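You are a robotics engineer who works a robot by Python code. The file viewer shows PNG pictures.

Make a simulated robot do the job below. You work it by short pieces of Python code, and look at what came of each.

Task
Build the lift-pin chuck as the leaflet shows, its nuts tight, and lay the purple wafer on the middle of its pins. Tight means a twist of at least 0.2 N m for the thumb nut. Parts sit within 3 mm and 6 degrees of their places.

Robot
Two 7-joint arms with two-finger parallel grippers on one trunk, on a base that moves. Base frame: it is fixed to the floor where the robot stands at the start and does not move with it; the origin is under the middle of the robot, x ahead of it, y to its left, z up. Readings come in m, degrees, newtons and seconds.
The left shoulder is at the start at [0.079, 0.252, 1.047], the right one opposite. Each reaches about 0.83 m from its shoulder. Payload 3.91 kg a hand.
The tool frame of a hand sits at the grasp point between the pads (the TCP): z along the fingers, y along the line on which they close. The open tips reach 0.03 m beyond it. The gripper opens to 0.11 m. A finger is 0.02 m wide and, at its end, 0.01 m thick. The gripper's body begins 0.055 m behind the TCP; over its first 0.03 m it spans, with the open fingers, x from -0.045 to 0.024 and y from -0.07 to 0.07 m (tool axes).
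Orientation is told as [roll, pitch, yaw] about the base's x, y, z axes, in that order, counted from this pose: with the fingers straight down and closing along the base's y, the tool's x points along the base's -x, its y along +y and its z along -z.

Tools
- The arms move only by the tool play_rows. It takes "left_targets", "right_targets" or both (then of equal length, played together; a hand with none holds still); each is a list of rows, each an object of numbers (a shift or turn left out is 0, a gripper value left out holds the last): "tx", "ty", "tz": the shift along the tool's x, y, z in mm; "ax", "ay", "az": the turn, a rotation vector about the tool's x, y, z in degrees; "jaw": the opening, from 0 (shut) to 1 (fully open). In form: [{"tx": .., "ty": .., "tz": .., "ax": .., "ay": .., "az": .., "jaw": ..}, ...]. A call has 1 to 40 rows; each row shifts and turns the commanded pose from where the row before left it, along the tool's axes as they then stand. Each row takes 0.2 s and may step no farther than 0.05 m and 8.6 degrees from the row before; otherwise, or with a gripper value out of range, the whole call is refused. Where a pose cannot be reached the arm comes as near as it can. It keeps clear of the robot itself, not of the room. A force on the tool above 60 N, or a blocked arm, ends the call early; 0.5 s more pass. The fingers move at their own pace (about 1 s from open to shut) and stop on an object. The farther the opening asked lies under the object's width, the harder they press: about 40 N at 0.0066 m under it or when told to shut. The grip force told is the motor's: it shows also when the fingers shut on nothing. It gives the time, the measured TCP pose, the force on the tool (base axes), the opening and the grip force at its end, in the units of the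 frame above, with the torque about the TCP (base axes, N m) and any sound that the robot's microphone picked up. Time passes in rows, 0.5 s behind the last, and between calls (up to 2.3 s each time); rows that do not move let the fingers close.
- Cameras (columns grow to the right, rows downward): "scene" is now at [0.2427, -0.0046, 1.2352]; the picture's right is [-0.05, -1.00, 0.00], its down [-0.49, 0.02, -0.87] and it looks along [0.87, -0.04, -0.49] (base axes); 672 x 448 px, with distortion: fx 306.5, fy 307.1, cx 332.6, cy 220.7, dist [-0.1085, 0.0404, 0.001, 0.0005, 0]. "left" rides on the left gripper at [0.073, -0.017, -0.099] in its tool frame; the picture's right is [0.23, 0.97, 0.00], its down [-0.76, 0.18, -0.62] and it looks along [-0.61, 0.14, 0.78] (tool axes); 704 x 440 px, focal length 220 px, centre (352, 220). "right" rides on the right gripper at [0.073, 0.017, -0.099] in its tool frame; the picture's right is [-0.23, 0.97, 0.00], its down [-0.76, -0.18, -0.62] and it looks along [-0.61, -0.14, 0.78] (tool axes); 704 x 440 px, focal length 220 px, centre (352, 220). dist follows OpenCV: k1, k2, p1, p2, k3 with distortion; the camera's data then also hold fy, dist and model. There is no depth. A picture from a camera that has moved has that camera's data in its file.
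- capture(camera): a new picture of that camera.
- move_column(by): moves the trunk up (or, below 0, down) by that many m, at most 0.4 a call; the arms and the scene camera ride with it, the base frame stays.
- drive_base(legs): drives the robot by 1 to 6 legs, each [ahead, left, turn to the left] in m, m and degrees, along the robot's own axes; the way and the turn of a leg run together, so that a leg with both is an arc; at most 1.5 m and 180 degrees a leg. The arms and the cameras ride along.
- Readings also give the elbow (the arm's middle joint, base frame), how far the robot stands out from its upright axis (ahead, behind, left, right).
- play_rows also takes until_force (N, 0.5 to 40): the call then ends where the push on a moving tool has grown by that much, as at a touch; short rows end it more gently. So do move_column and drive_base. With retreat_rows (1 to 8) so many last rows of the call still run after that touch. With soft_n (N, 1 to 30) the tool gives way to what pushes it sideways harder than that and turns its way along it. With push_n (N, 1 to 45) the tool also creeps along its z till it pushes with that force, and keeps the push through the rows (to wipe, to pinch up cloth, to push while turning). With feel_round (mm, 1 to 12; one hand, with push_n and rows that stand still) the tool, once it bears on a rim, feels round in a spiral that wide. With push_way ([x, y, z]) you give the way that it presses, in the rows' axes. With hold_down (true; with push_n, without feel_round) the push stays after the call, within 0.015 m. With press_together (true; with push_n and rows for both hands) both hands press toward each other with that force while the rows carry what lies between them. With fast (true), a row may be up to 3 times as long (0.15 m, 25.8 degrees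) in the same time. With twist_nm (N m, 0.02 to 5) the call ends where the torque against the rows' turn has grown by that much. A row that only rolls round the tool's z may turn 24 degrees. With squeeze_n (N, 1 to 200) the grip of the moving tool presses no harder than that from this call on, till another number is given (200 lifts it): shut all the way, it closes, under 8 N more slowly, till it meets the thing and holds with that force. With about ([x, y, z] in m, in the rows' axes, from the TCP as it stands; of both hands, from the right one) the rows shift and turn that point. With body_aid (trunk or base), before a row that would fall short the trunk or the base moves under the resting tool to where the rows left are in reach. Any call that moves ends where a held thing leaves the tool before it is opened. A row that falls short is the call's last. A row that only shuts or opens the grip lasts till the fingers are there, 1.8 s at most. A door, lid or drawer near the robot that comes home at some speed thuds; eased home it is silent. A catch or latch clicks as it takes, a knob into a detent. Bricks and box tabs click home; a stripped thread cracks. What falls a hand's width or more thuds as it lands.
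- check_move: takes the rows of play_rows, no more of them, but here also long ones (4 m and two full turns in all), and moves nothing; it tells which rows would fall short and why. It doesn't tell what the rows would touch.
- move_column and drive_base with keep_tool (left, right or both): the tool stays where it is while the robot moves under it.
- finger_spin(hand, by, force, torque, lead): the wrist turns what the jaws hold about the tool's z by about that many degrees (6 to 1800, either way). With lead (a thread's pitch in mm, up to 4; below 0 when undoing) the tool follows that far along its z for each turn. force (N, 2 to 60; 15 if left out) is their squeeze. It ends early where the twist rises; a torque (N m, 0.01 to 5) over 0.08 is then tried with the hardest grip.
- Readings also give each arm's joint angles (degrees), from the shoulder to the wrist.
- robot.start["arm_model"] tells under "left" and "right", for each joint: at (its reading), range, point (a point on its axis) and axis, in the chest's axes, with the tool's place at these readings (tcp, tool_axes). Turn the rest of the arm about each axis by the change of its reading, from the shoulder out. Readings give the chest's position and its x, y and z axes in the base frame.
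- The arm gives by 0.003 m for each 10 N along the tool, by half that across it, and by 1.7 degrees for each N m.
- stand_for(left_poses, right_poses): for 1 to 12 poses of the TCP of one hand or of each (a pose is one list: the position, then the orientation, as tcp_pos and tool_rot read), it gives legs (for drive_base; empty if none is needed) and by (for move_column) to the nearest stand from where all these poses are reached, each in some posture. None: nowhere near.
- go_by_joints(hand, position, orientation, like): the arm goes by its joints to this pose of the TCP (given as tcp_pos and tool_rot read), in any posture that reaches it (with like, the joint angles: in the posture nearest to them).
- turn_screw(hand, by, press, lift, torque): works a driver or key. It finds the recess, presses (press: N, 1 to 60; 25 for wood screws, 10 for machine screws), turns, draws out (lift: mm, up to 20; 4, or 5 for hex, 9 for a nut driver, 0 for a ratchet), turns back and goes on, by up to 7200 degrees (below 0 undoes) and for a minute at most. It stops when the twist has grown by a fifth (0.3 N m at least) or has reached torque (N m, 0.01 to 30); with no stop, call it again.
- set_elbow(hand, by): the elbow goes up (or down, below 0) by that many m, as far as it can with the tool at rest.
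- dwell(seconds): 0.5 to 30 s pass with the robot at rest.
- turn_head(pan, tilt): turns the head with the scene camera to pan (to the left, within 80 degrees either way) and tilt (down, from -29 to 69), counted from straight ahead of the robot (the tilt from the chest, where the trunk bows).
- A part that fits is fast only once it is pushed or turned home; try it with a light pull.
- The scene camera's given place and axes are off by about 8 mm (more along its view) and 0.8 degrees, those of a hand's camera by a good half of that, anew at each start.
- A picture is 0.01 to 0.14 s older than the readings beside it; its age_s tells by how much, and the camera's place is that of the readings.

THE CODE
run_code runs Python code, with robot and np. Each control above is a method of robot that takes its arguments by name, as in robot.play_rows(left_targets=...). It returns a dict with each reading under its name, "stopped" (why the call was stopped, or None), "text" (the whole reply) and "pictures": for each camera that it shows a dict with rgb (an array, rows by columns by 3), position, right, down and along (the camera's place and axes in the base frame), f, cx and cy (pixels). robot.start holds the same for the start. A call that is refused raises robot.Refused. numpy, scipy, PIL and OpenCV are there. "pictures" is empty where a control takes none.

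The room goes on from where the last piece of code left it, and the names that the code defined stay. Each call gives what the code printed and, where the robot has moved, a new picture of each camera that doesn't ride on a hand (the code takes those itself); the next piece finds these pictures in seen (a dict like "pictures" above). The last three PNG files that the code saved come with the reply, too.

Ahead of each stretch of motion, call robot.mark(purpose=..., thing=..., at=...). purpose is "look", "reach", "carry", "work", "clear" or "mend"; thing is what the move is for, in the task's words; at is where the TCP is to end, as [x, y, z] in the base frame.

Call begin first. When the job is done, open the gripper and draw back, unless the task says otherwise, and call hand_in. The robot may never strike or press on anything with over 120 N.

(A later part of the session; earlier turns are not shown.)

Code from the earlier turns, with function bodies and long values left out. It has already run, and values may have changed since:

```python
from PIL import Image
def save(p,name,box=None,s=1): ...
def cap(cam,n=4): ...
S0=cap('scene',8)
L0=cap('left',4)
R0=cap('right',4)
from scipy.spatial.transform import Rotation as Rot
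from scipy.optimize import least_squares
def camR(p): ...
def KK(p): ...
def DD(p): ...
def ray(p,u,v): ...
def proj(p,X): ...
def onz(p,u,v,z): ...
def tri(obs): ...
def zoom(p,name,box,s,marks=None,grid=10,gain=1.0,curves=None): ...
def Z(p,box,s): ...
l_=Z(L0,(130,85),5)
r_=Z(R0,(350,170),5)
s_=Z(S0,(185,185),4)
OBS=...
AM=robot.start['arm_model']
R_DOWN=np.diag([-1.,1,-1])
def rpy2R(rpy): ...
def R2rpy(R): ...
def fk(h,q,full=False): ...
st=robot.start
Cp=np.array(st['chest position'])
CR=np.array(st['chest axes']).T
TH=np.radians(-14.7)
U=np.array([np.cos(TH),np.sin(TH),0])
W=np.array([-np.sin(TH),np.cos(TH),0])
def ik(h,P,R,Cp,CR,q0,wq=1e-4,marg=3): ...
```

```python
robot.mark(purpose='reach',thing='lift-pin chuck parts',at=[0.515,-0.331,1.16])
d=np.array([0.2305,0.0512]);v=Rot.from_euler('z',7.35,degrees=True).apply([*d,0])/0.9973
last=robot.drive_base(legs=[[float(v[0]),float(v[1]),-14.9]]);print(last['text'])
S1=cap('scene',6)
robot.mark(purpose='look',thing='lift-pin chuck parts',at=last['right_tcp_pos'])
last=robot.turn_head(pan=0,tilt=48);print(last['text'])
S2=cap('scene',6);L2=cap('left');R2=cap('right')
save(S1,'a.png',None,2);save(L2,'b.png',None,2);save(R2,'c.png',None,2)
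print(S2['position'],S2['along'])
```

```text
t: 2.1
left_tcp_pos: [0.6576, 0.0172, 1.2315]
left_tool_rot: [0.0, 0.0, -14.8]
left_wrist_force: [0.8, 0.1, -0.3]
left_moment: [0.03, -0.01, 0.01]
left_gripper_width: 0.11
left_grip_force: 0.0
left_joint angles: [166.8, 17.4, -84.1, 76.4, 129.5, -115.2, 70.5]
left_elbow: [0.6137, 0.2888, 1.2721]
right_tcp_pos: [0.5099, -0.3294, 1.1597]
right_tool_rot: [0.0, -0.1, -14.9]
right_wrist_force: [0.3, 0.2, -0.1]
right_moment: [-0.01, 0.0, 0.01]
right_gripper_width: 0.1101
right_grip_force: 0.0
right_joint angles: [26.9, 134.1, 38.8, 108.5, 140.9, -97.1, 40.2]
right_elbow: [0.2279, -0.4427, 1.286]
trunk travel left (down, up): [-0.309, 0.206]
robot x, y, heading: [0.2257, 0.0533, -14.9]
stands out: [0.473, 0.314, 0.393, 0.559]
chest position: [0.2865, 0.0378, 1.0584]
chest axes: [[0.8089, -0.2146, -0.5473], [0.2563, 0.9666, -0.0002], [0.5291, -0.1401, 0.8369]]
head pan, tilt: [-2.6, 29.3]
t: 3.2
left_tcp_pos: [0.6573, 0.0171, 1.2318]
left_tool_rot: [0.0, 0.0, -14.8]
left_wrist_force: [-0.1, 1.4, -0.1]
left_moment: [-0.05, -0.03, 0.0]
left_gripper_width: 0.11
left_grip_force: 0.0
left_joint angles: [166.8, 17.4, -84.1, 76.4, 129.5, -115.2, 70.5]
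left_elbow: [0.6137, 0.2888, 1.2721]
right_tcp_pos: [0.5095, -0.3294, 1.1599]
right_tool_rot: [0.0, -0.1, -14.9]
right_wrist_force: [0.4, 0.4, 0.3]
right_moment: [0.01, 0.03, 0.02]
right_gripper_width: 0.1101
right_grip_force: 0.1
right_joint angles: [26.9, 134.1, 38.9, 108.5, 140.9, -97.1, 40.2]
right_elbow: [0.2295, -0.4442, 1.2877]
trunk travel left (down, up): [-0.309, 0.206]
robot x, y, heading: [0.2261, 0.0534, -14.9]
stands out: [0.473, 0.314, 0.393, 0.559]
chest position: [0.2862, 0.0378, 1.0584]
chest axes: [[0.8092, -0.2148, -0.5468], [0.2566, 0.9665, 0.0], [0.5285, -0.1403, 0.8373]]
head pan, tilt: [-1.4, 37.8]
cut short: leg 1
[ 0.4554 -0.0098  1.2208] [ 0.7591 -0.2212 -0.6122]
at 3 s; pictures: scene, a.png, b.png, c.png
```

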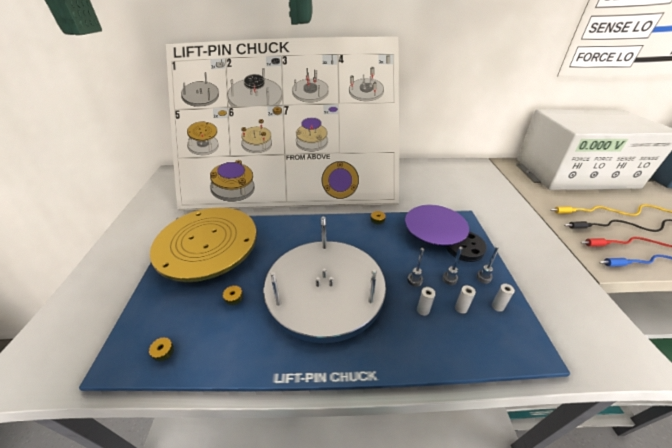

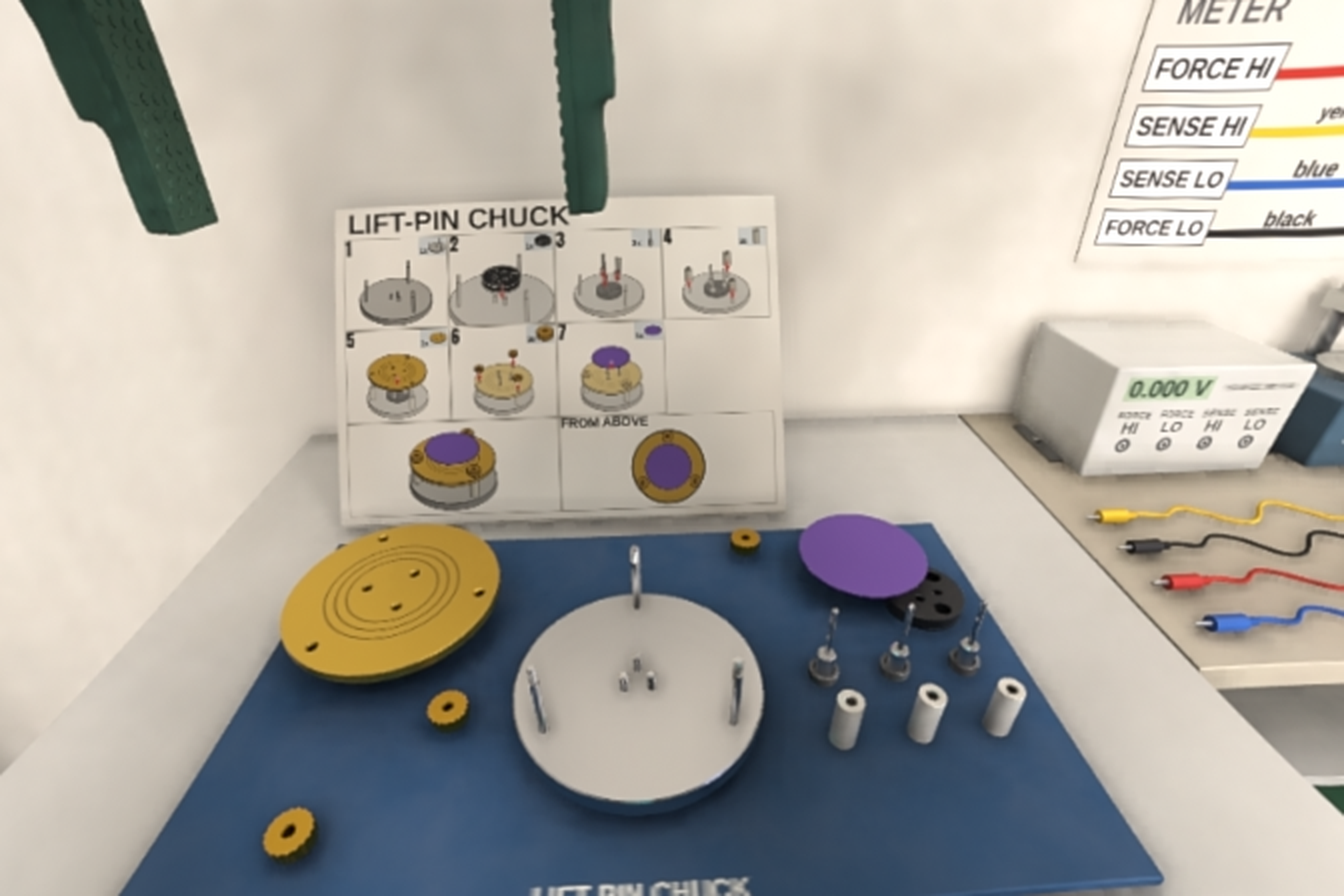

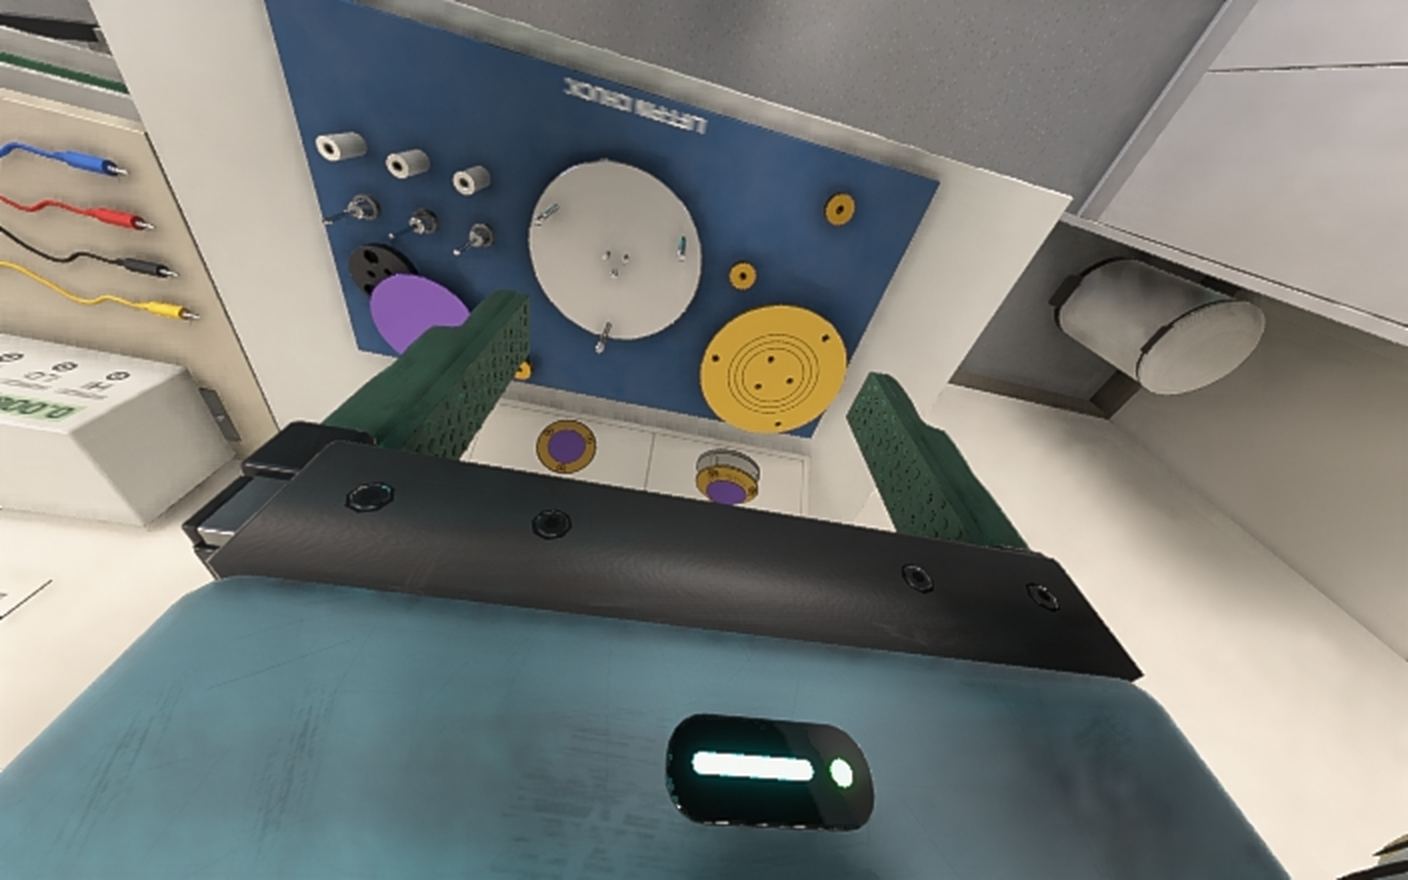

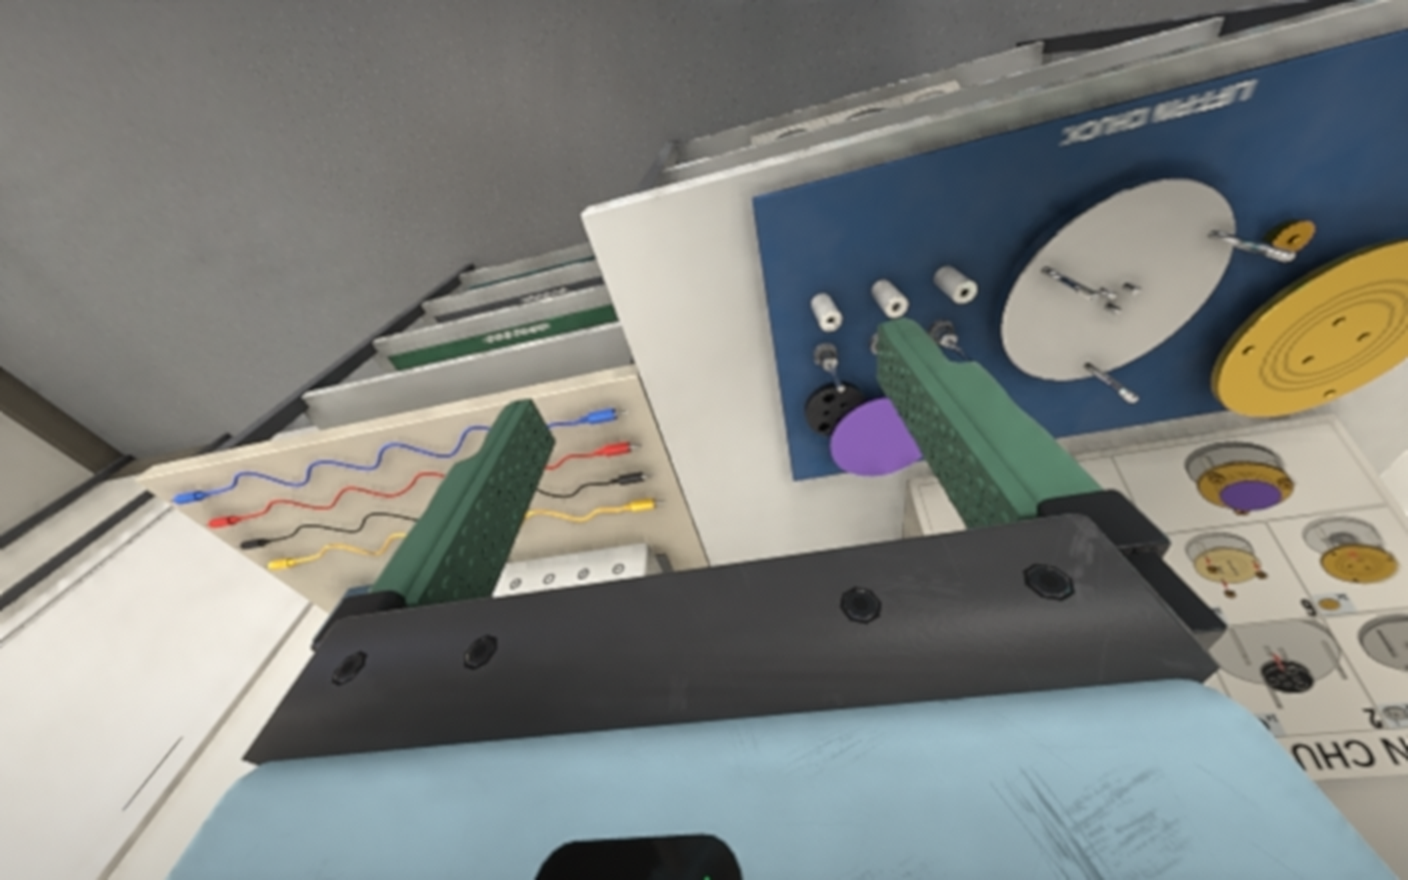

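```python
zoom(S2,'a.png',(160,35,405,212),6,grid=0)
zoom(S2,'b.png',(360,195,530,325),8,gain=1.3)
zoom(S2,'c.png',(140,198,395,370),6)
```

```text
at 3 s; pictures: a.png, b.png, c.png
```

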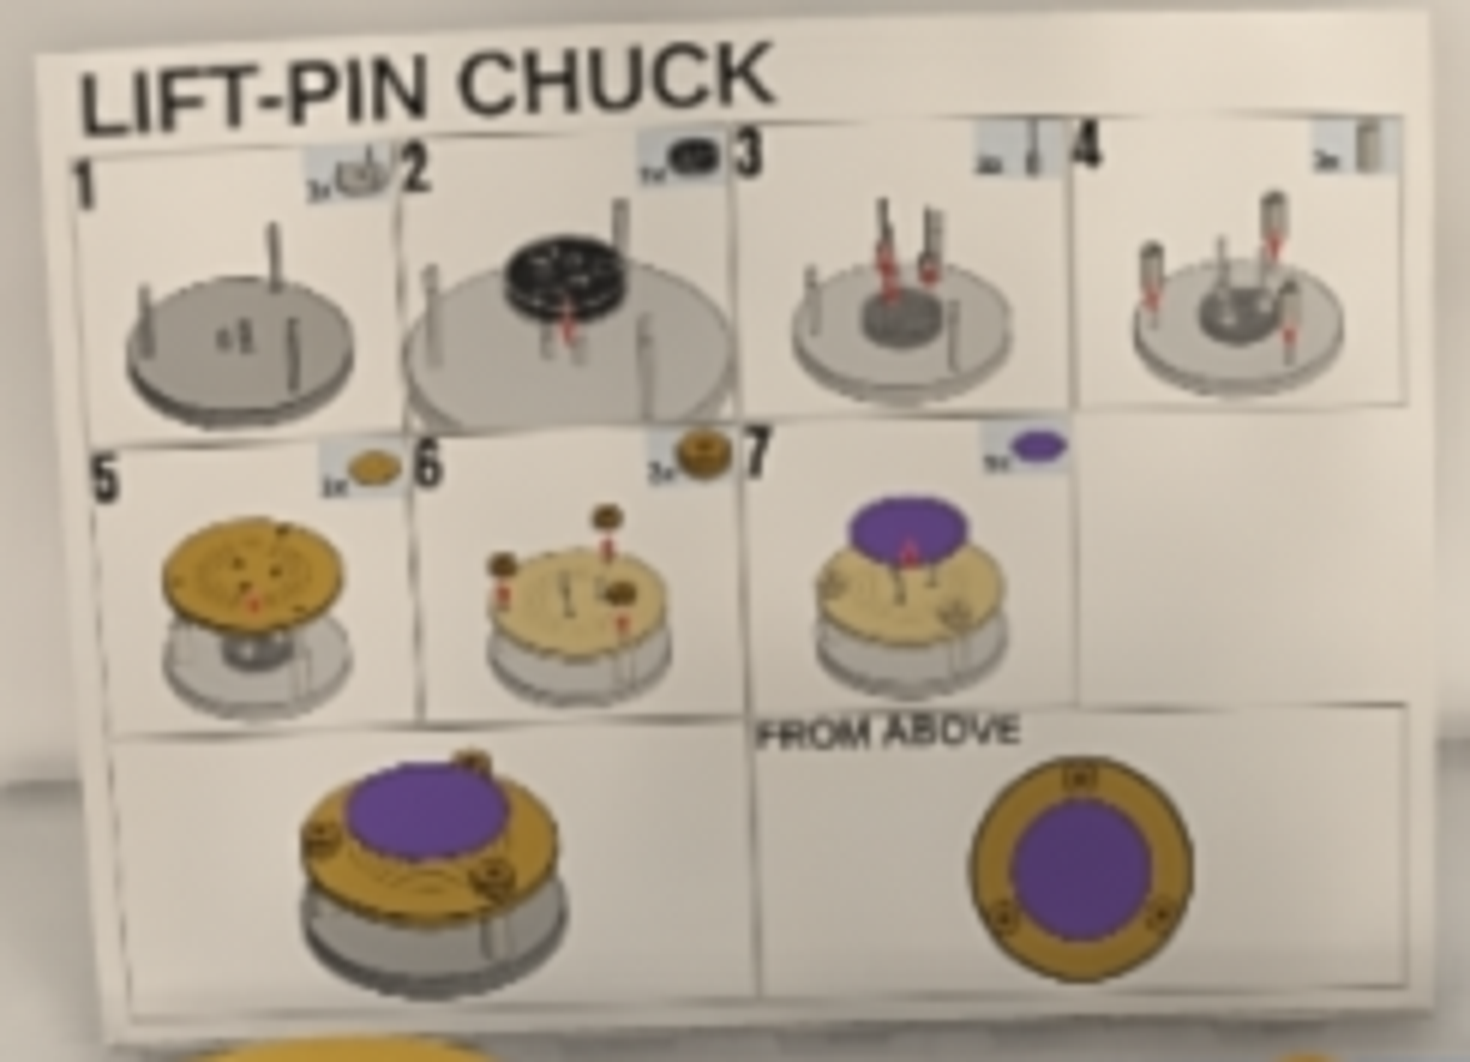

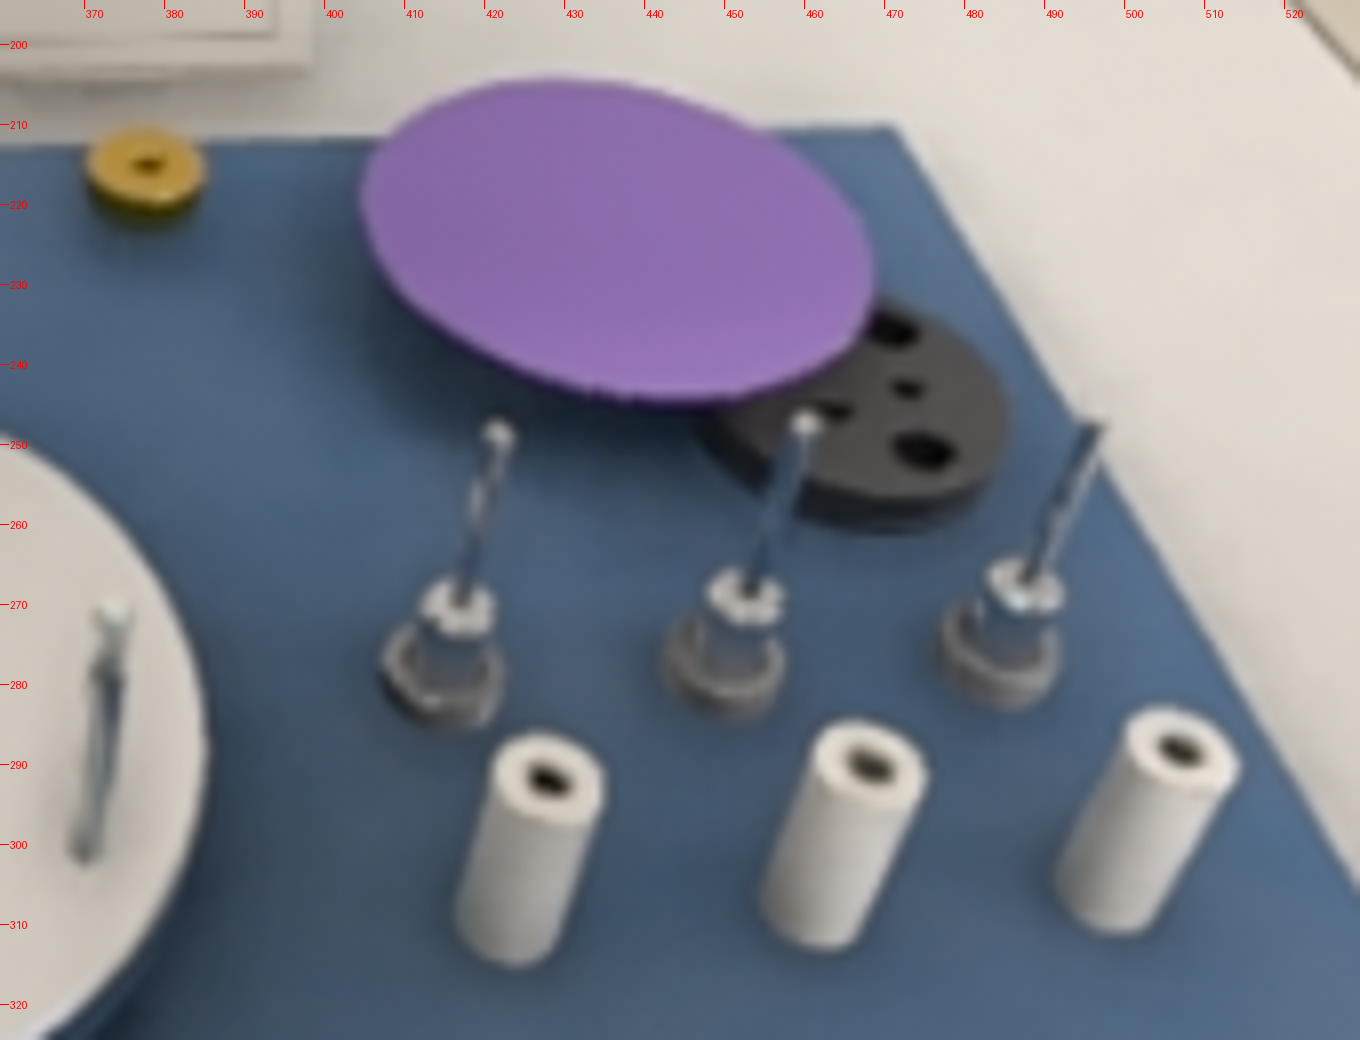

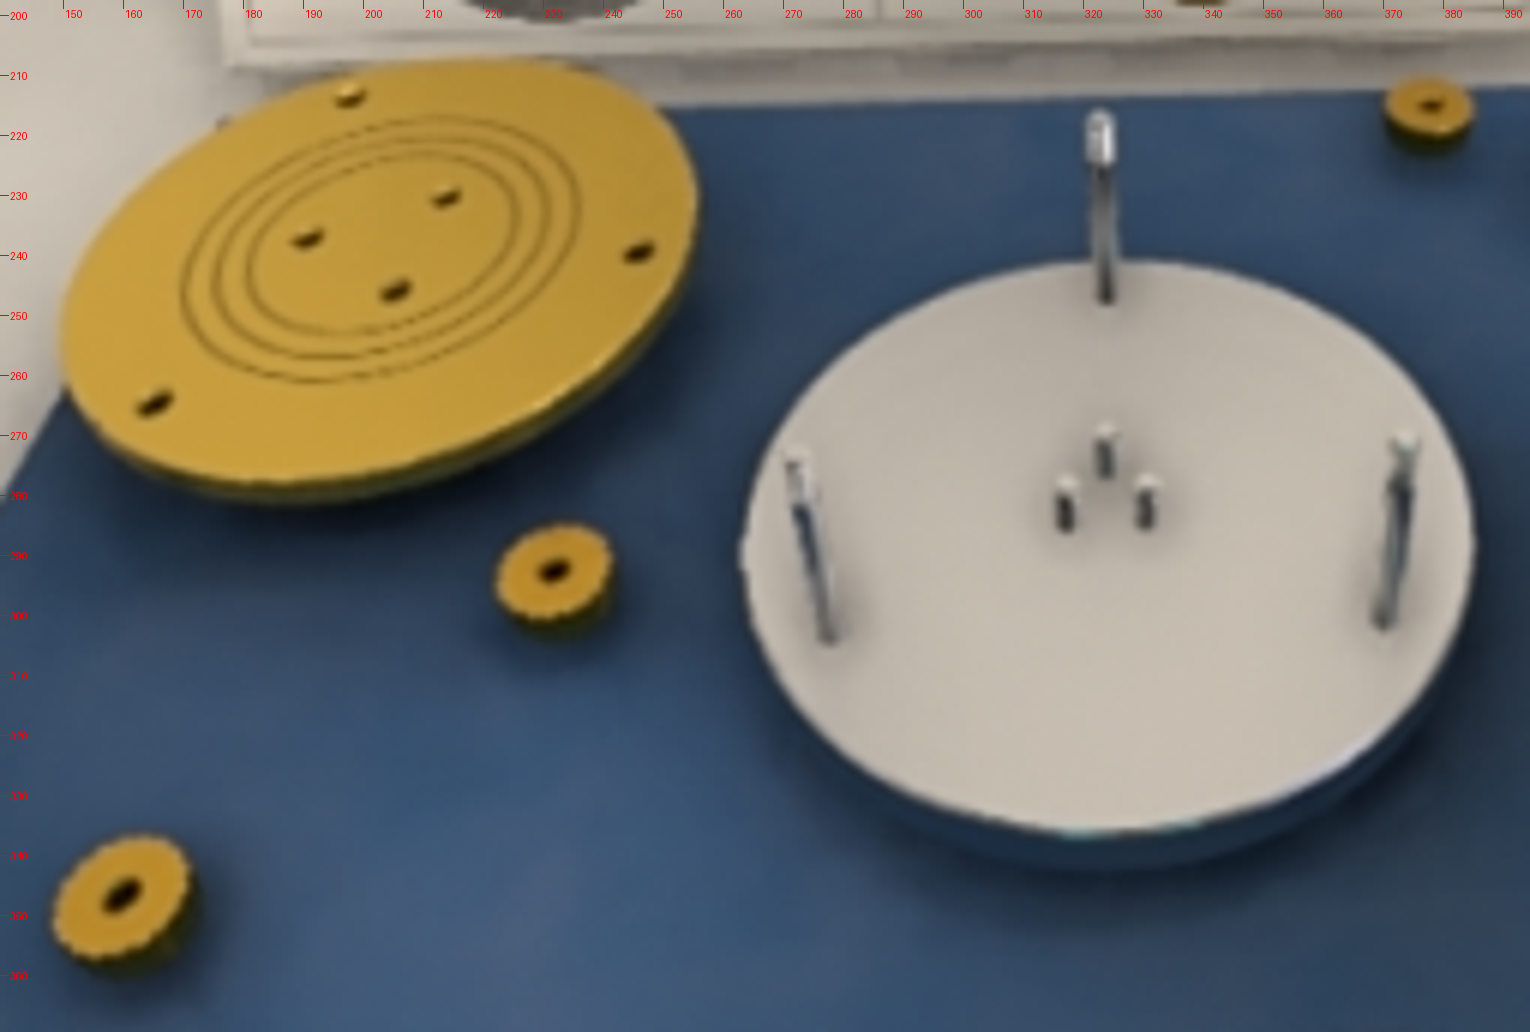

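```python
zoom(L2,'a.png',(150,55,330,190),8,gain=1.3)
zoom(L2,'b.png',(295,80,480,225),8)
zoom(R2,'c.png',(370,80,704,250),4.5,gain=1.3)
```

```text
at 3 s; pictures: a.png, b.png, c.png
```

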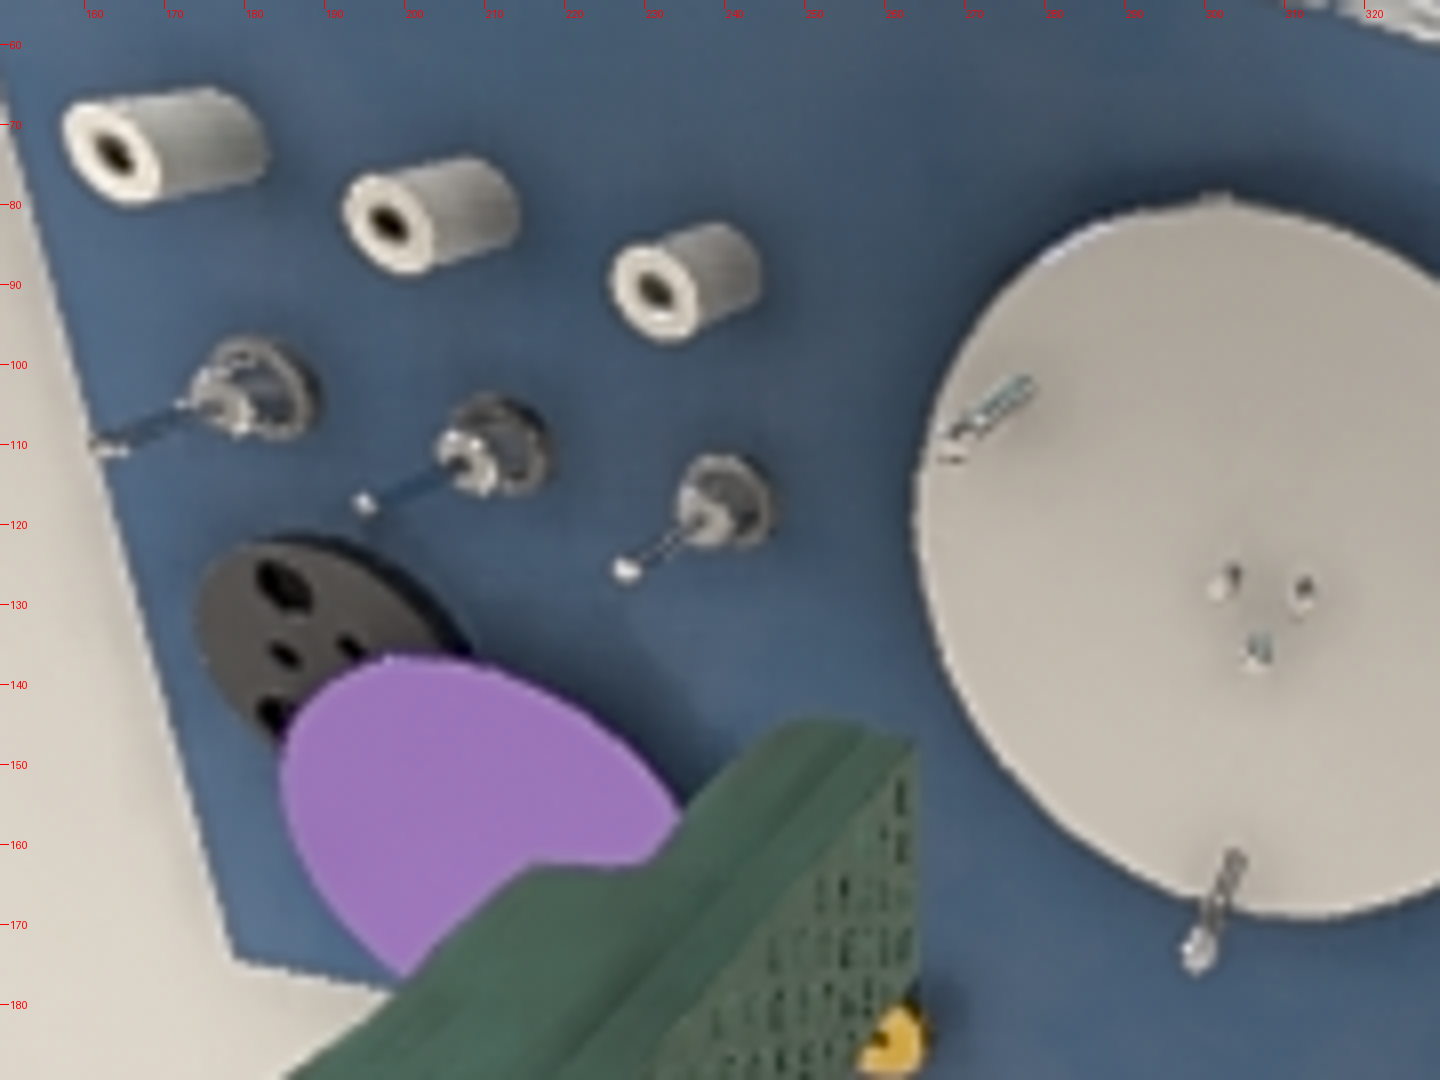

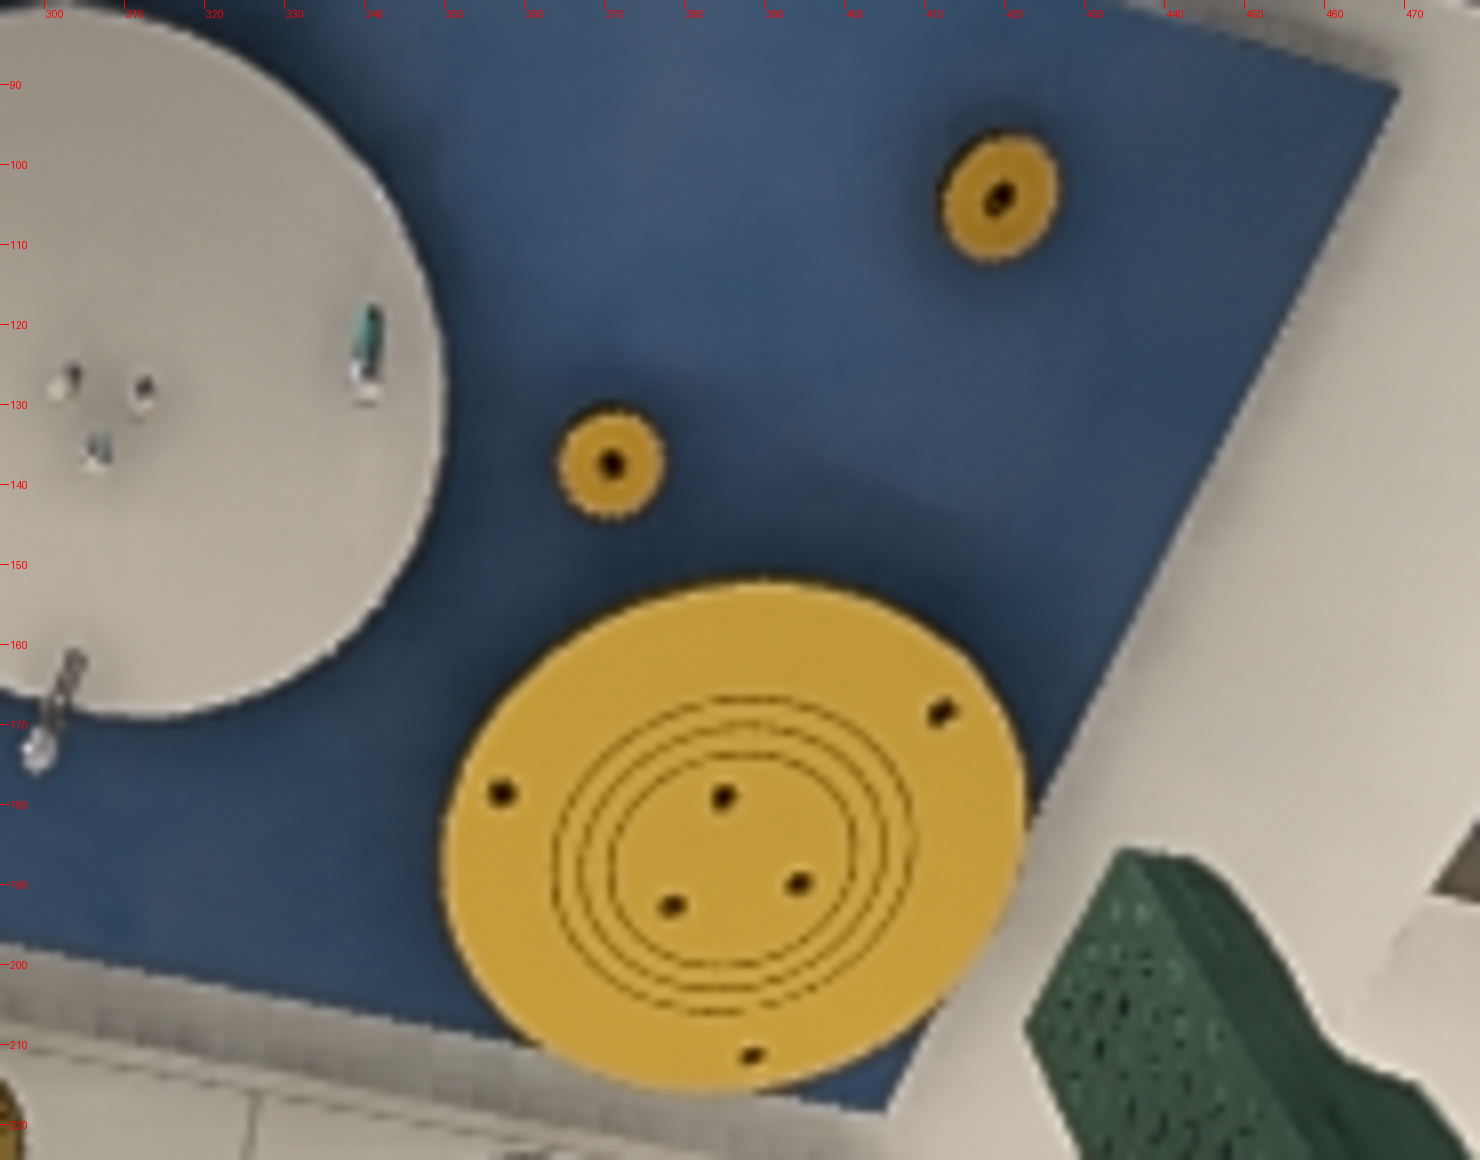

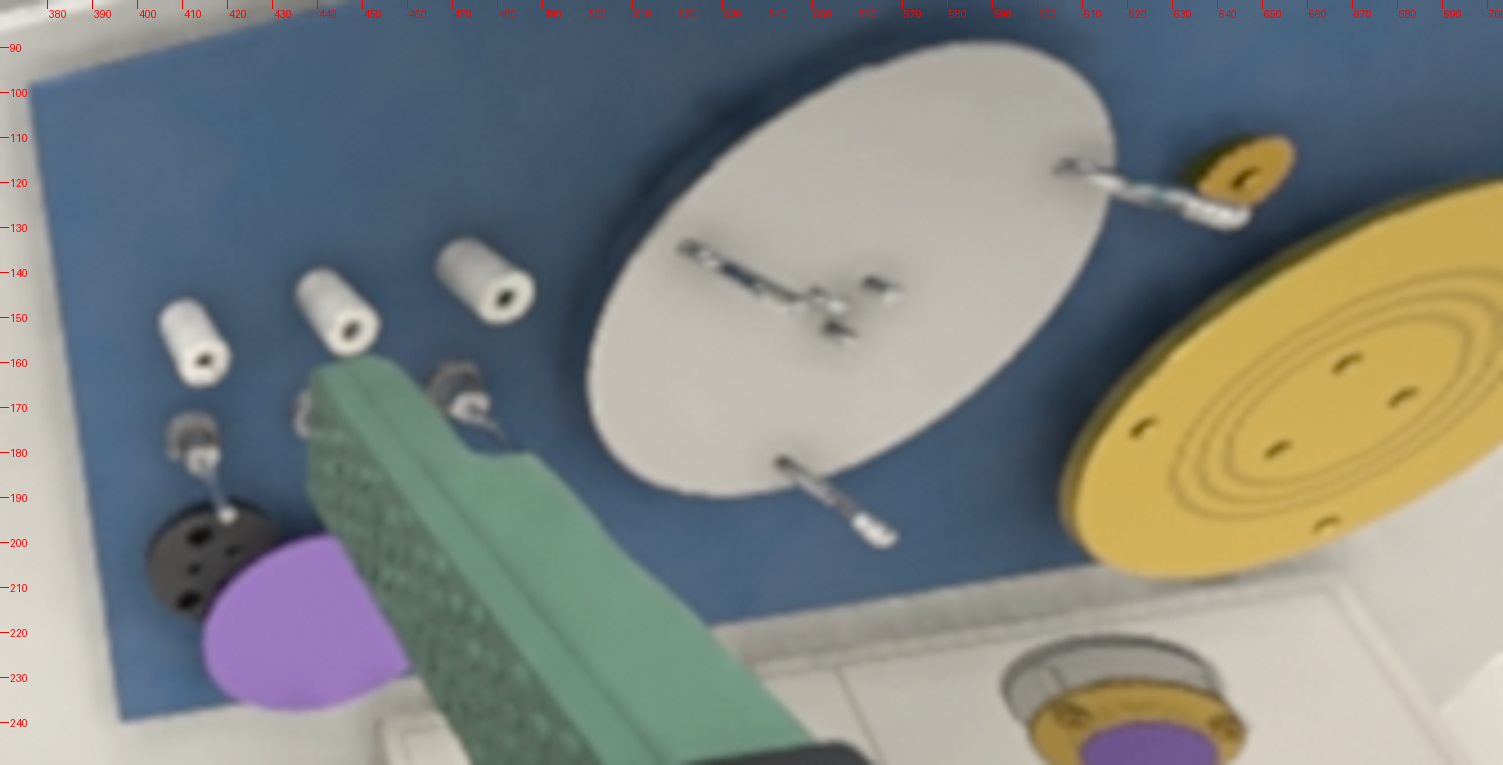

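```python
for p in(S0,L0,R0): p['stand']=0
sa=Z(S2,(360,195),8);sb=Z(S2,(140,198),6);la=Z(L2,(150,55),8);lb=Z(L2,(295,80),8);ra=Z(R2,(370,80),4.5)
def add(k,*o): OBS.setdefault(k,[]).extend(o)
add('sp1',sa(549,781),la(656,290),ra(505,297));add('sp2',sa(870,766),la(389,223),ra(351,330));add('sp3',sa(1181,750),la(113,153),ra(204,360))
add('pin1',sa(499,432),la(627,569));add('pin2',sa(805,422),la(365,503));add('pin3',sa(1095,425),la(103,448),ra(227,515))
add('nutA',sb(122,895),lb(1000,198));add('nutB',sb(554,571),lb(612,464),ra(1246,173));add('nutC',sa(148,163),la(880,1042))
add('matBR',sa(893,126),la(235,959),ra(122,721));add('matFR',ra(30,88));add('matFL',lb(1400,90));add('matBL',lb(886,1113),sb(222,120))
add('plF',sb(350,96),lb(752,1056),ra(1328,527));add('plL',sb(155,403),lb(941,712));add('plR',sb(638,252),lb(502,793),ra(1145,430))
add('piN',sb(396,290),lb(723,797),ra(1350,364));add('piL',sb(308,237),lb(799,883),ra(1405,399));add('piR',sb(446,196),lb(673,905),ra(1279,451))
add('studLb',sb(828,636),lb(372,318),ra(1069,166));add('studLt',sb(797,458),lb(366,388),ra(1234,217))
add('studFb',sb(1106,297),la(1235,862),ra(786,465));add('studFt',sb(1100,120),la(1197,955),ra(883,538))
add('studRb',sb(1383,620),la(1022,388),ra(692,247));add('studRt',sb(1406,443),la(953,446),ra(833,304))
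add('dowF',sb(1106,431),la(1256,661),ra(849,337));add('dowL',sb(1066,485),la(1301,601),ra(891,294));add('dowR',sb(1148,482),la(1221,588))
add('cH1',sa(924,451),la(284,586),ra(200,537));add('cH2',sa(891,330),la(277,716),ra(189,601));add('ch1',sa(907,388),la(286,657),ra(194,569));add('ch2',sa(836,411),la(350,646),ra(233,551))
CAL={c:np.zeros(6) for c in('scene','left','right')};ODO=np.zeros(3)
def cor(p,cal=None,odo=None):
    c=(cal or CAL)[p['cam']];odo=ODO if odo is None else odo
    R=camR(p);pos=np.array(p['position'])+R@c[:3];R=R@Rot.from_rotvec(c[3:]).as_matrix()
    if p.get('stand')==0:
        Q=Rot.from_euler('z',odo[2]).as_matrix();pos=Q@pos+[odo[0],odo[1],0];R=Q@R
    q=dict(p);q.update(position=pos,right=R[:,0],down=R[:,1],along=R[:,2]);return q
PT={}
def bundle(extra=None,verbose=True):
    global ODO
    ks=[k for k in OBS if len(OBS[k])>1];cams=['scene','left','right']
    x0=np.r_[np.concatenate([CAL[c] for c in cams]),ODO,np.concatenate([PT.get(k,tri(OBS[k])[0]) for k in ks])]
    pics={}
    for i,k in enumerate(ks):
        for p,u,v in OBS[k]: pics.setdefault(id(p),(p,[],[]));pics[id(p)][1].append(i);pics[id(p)][2].append((u,v))
    def f(x):
        cal={c:x[6*i:6*i+6] for i,c in enumerate(cams)};odo=x[18:21];X=x[21:].reshape(-1,3);r=[]
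        for p,ii,uv in pics.values(): r.append(((proj(cor(p,cal,odo),X[ii])-uv)/0.35).ravel())
        for c,s in zip(cams,(1,.6,.6)): r.append(cal[c]/(s*np.array([.005,.005,.008,.009,.009,.009])))
        r.append(odo/[.001,.001,.002])
        D=dict(zip(ks,X))
        for g in(['matFR','matFL','matBR','matBL'],['nutA','nutB','nutC'],['sp1','sp2','sp3'],['pin1','pin2','pin3'],['plF','plL','plR','piN','piL','piR']):
            z=np.array([D[k][2] for k in g]);r.append((z-z.mean())/.0003)
        if extra: r.append(extra(cal,D))
        return np.concatenate(r)
    s=least_squares(f,x0,loss='soft_l1',x_scale=.005)
    for i,c in enumerate(cams): CAL[c]=s.x[6*i:6*i+6]
    ODO=s.x[18:21];PT.update(zip(ks,s.x[21:].reshape(-1,3)))
    sd=np.sqrt(np.diag(np.linalg.inv(s.jac.T@s.jac)))
    for i,c in enumerate(cams): print(c,CAL[c][:3]*1e3,np.degrees(CAL[c][3:]),'sd',sd[6*i:6*i+3]*1e3)
    print('odo',ODO,'cost',s.cost,len(s.fun))
    if verbose:
        for i,k in enumerate(ks): print(k,PT[k],'sd',np.round(sd[21+3*i:24+3*i]*1e3,1),'res',[round(float(np.linalg.norm(proj(cor(p),PT[k])[0]-[u,v])),1) for p,u,v in OBS[k]])
bundle()
```

```text
scene [-3.9545  7.7213  0.9072] [-0.6841 -0.1081  0.6598] sd [2.9202 3.4425 2.7295]
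left [-2.0884  2.7138  4.6739] [-0.1503  0.4202 -0.0004] sd [2.9557 3.5436 2.937 ]
right [ 0.6842 -8.8571  4.2652] [-0.8174 -0.1397  0.1524] sd [2.1806 3.6134 2.7778]
odo [-0.      0.0006  0.0001] cost 90.7821496766537 276
matFR [ 0.5167 -0.2909  0.8853] sd [2.6 2.4 3.9] res [1.4, 1.4, 0.3, 0.2]
matFL [0.6554 0.2246 0.8854] sd [3.4 4.2 3.9] res [0.2, 0.6, 0.3, 0.4]
sp3 [ 0.6145 -0.2722  0.923 ] sd [2.8 2.4 3.8] res [0.8, 0.5, 0.2, 0.3, 0.2, 0.3]
sp2 [ 0.6275 -0.2244  0.923 ] sd [2.9 2.4 3.8] res [1.0, 0.2, 0.1, 0.1, 0.3, 0.0]
sp1 [ 0.6403 -0.1764  0.9229] sd [2.9 2.5 3.8] res [0.1, 0.1, 0.2, 0.2, 0.1]
pin3 [ 0.6611 -0.2843  0.9477] sd [3.  2.4 3.7] res [0.3, 0.6, 0.8, 0.9, 0.1, 0.4]
pin2 [ 0.6737 -0.2368  0.948 ] sd [3.1 2.5 3.7] res [0.7, 0.2, 0.0, 0.6, 1.0]
pin1 [ 0.687  -0.1892  0.9478] sd [3.1 2.5 3.7] res [0.3, 0.1, 0.5, 0.4]
nutA [0.6718 0.1364 0.9011] sd [3.3 3.7 3.9] res [0.6, 0.7, 0.2, 0.2, 0.1]
nutB [0.7273 0.0526 0.9012] sd [3.4 3.3 3.9] res [0.4, 0.3, 0.1, 0.0, 1.3]
studLb [ 0.6923 -0.0025  0.9042] sd [3.2 3.1 3.9] res [0.4, 0.1, 0.4, 0.4, 0.2]
studLt [ 0.6925 -0.0029  0.9572] sd [3.2 3.  3.7] res [0.7, 1.4, 0.3, 0.3, 0.1]
studFb [ 0.7717 -0.083   0.906 ] sd [3.5 2.9 4. ] res [0.2, 0.4, 0.6, 0.2, 0.9]
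nutC [ 0.8239 -0.1916  0.9011] sd [3.6 2.8 3.9] res [0.1, 0.1]
matBR [ 0.8029 -0.3691  0.8856] sd [3.7 2.9 3.9] res [0.7, 0.8, 0.8]
matBL [0.9427 0.1479 0.8855] sd [4.7 4.2 3.9] res [0.5, 0.4]
plF [0.8914 0.0974 0.9209] sd [4.1 3.8 3.9] res [0.0, 0.5, 0.3]
plL [0.7842 0.1357 0.9207] sd [3.7 3.8 3.9] res [0.2, 0.3]
plR [0.8043 0.0248 0.9207] sd [3.6 3.3 3.9] res [0.4, 0.0, 0.3]
piN [0.8068 0.0825 0.9208] sd [3.7 3.6 3.9] res [0.0, 0.2, 0.1]
piL [0.8335 0.1046 0.9207] sd [3.8 3.7 3.9] res [0.2, 0.1, 0.1]
piR [0.8394 0.0709 0.9207] sd [3.8 3.6 3.9] res [0.1, 0.1, 0.0]
studFt [ 0.772  -0.0835  0.9587] sd [3.5 2.9 3.7] res [0.3, 0.3, 0.1]
studRb [ 0.6625 -0.1119  0.9051] sd [3.  2.7 3.9] res [0.4, 0.2, 0.3]
studRt [ 0.66   -0.1086  0.9665] sd [3.1 2.6 3.7] res [3.6, 0.9, 0.3]
dowF [ 0.719  -0.0689  0.9147] sd [3.3 2.9 3.9] res [0.8, 0.2, 0.9]
dowL [ 0.7069 -0.0569  0.9143] sd [3.2 2.9 3.9] res [0.8, 0.6, 0.2]
dowR [ 0.7021 -0.0736  0.9165] sd [3.3 2.8 4.1] res [0.0, 0.0]
cH1 [ 0.7008 -0.2961  0.9005] sd [3.2 2.5 4. ] res [0.1, 0.3, 0.6]
cH2 [ 0.7302 -0.311   0.902 ] sd [3.4 2.6 4.1] res [0.8, 0.5, 0.5]
ch1 [ 0.7167 -0.3039  0.9002] sd [3.2 2.5 4. ] res [0.1, 0.1, 0.2]
ch2 [ 0.7143 -0.2862  0.9014] sd [3.2 2.5 4. ] res [0.3, 0.2, 0.2]
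at 3 s; pictures: none, as the robot has not moved
```

```python
def side(names,out):
    ims=[Image.open(n) for n in names];o=Image.new('RGB',(sum(i.width for i in ims),max(i.height for i in ims)));x=0
    for i in ims:o.paste(i,(x,0));x+=i.width
    o.save(out)
import os;os.makedirs('tmp',exist_ok=True)
zoom(R2,'tmp/1.bmp',(210,185,300,285),8,gain=1.2);zoom(R0,'tmp/2.bmp',(425,145,515,245),8,gain=1.2);side(['tmp/1.bmp','tmp/2.bmp'],'a.png')
zoom(L0,'tmp/1.bmp',(190,130,280,230),8,gain=1.3);zoom(L2,'tmp/2.bmp',(410,175,500,275),8,gain=1.3);side(['tmp/1.bmp','tmp/2.bmp'],'b.png')
for p,h in((R2,'right'),(L2,'left')):
    P=np.array(last[h+'_tcp_pos']);R=rpy2R(last[h+'_tool_rot'])
    print(h,R.T@(p['position']-P),(R.T@camR(p)).T)
    T=np.array([[x,y,.03] for y in(-.055,.055) for x in(.01,-.01)])
    print(proj(p,P+T@R.T),proj(cor(p),P+T@R.T))
```

```text
right [ 0.0731  0.0183 -0.0967] [[-0.2249  0.9744 -0.0009]
 [-0.7617 -0.1764 -0.6235]
 [-0.6077 -0.1396  0.7818]]
[[266.7441 193.1801]
 [279.4105 216.1537]
 [434.7643 157.8568]
 [434.6399 186.244 ]] [[263.6522 203.0502]
 [277.1056 225.6117]
 [437.1076 167.4048]
 [436.7609 195.6799]]
left [ 0.074  -0.0159 -0.1002] [[ 0.2261  0.9741  0.0029]
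 [-0.7621  0.1788 -0.6223]
 [-0.6067  0.1385  0.7828]]
[[267.3849 156.3153]
 [267.6136 184.2537]
 [432.232  191.4396]
 [420.1443 214.1429]] [[265.9442 148.6374]
 [266.1704 178.1953]
 [436.1288 185.9463]
 [423.2865 209.6458]]
at 3 s; pictures: a.png, b.png
```

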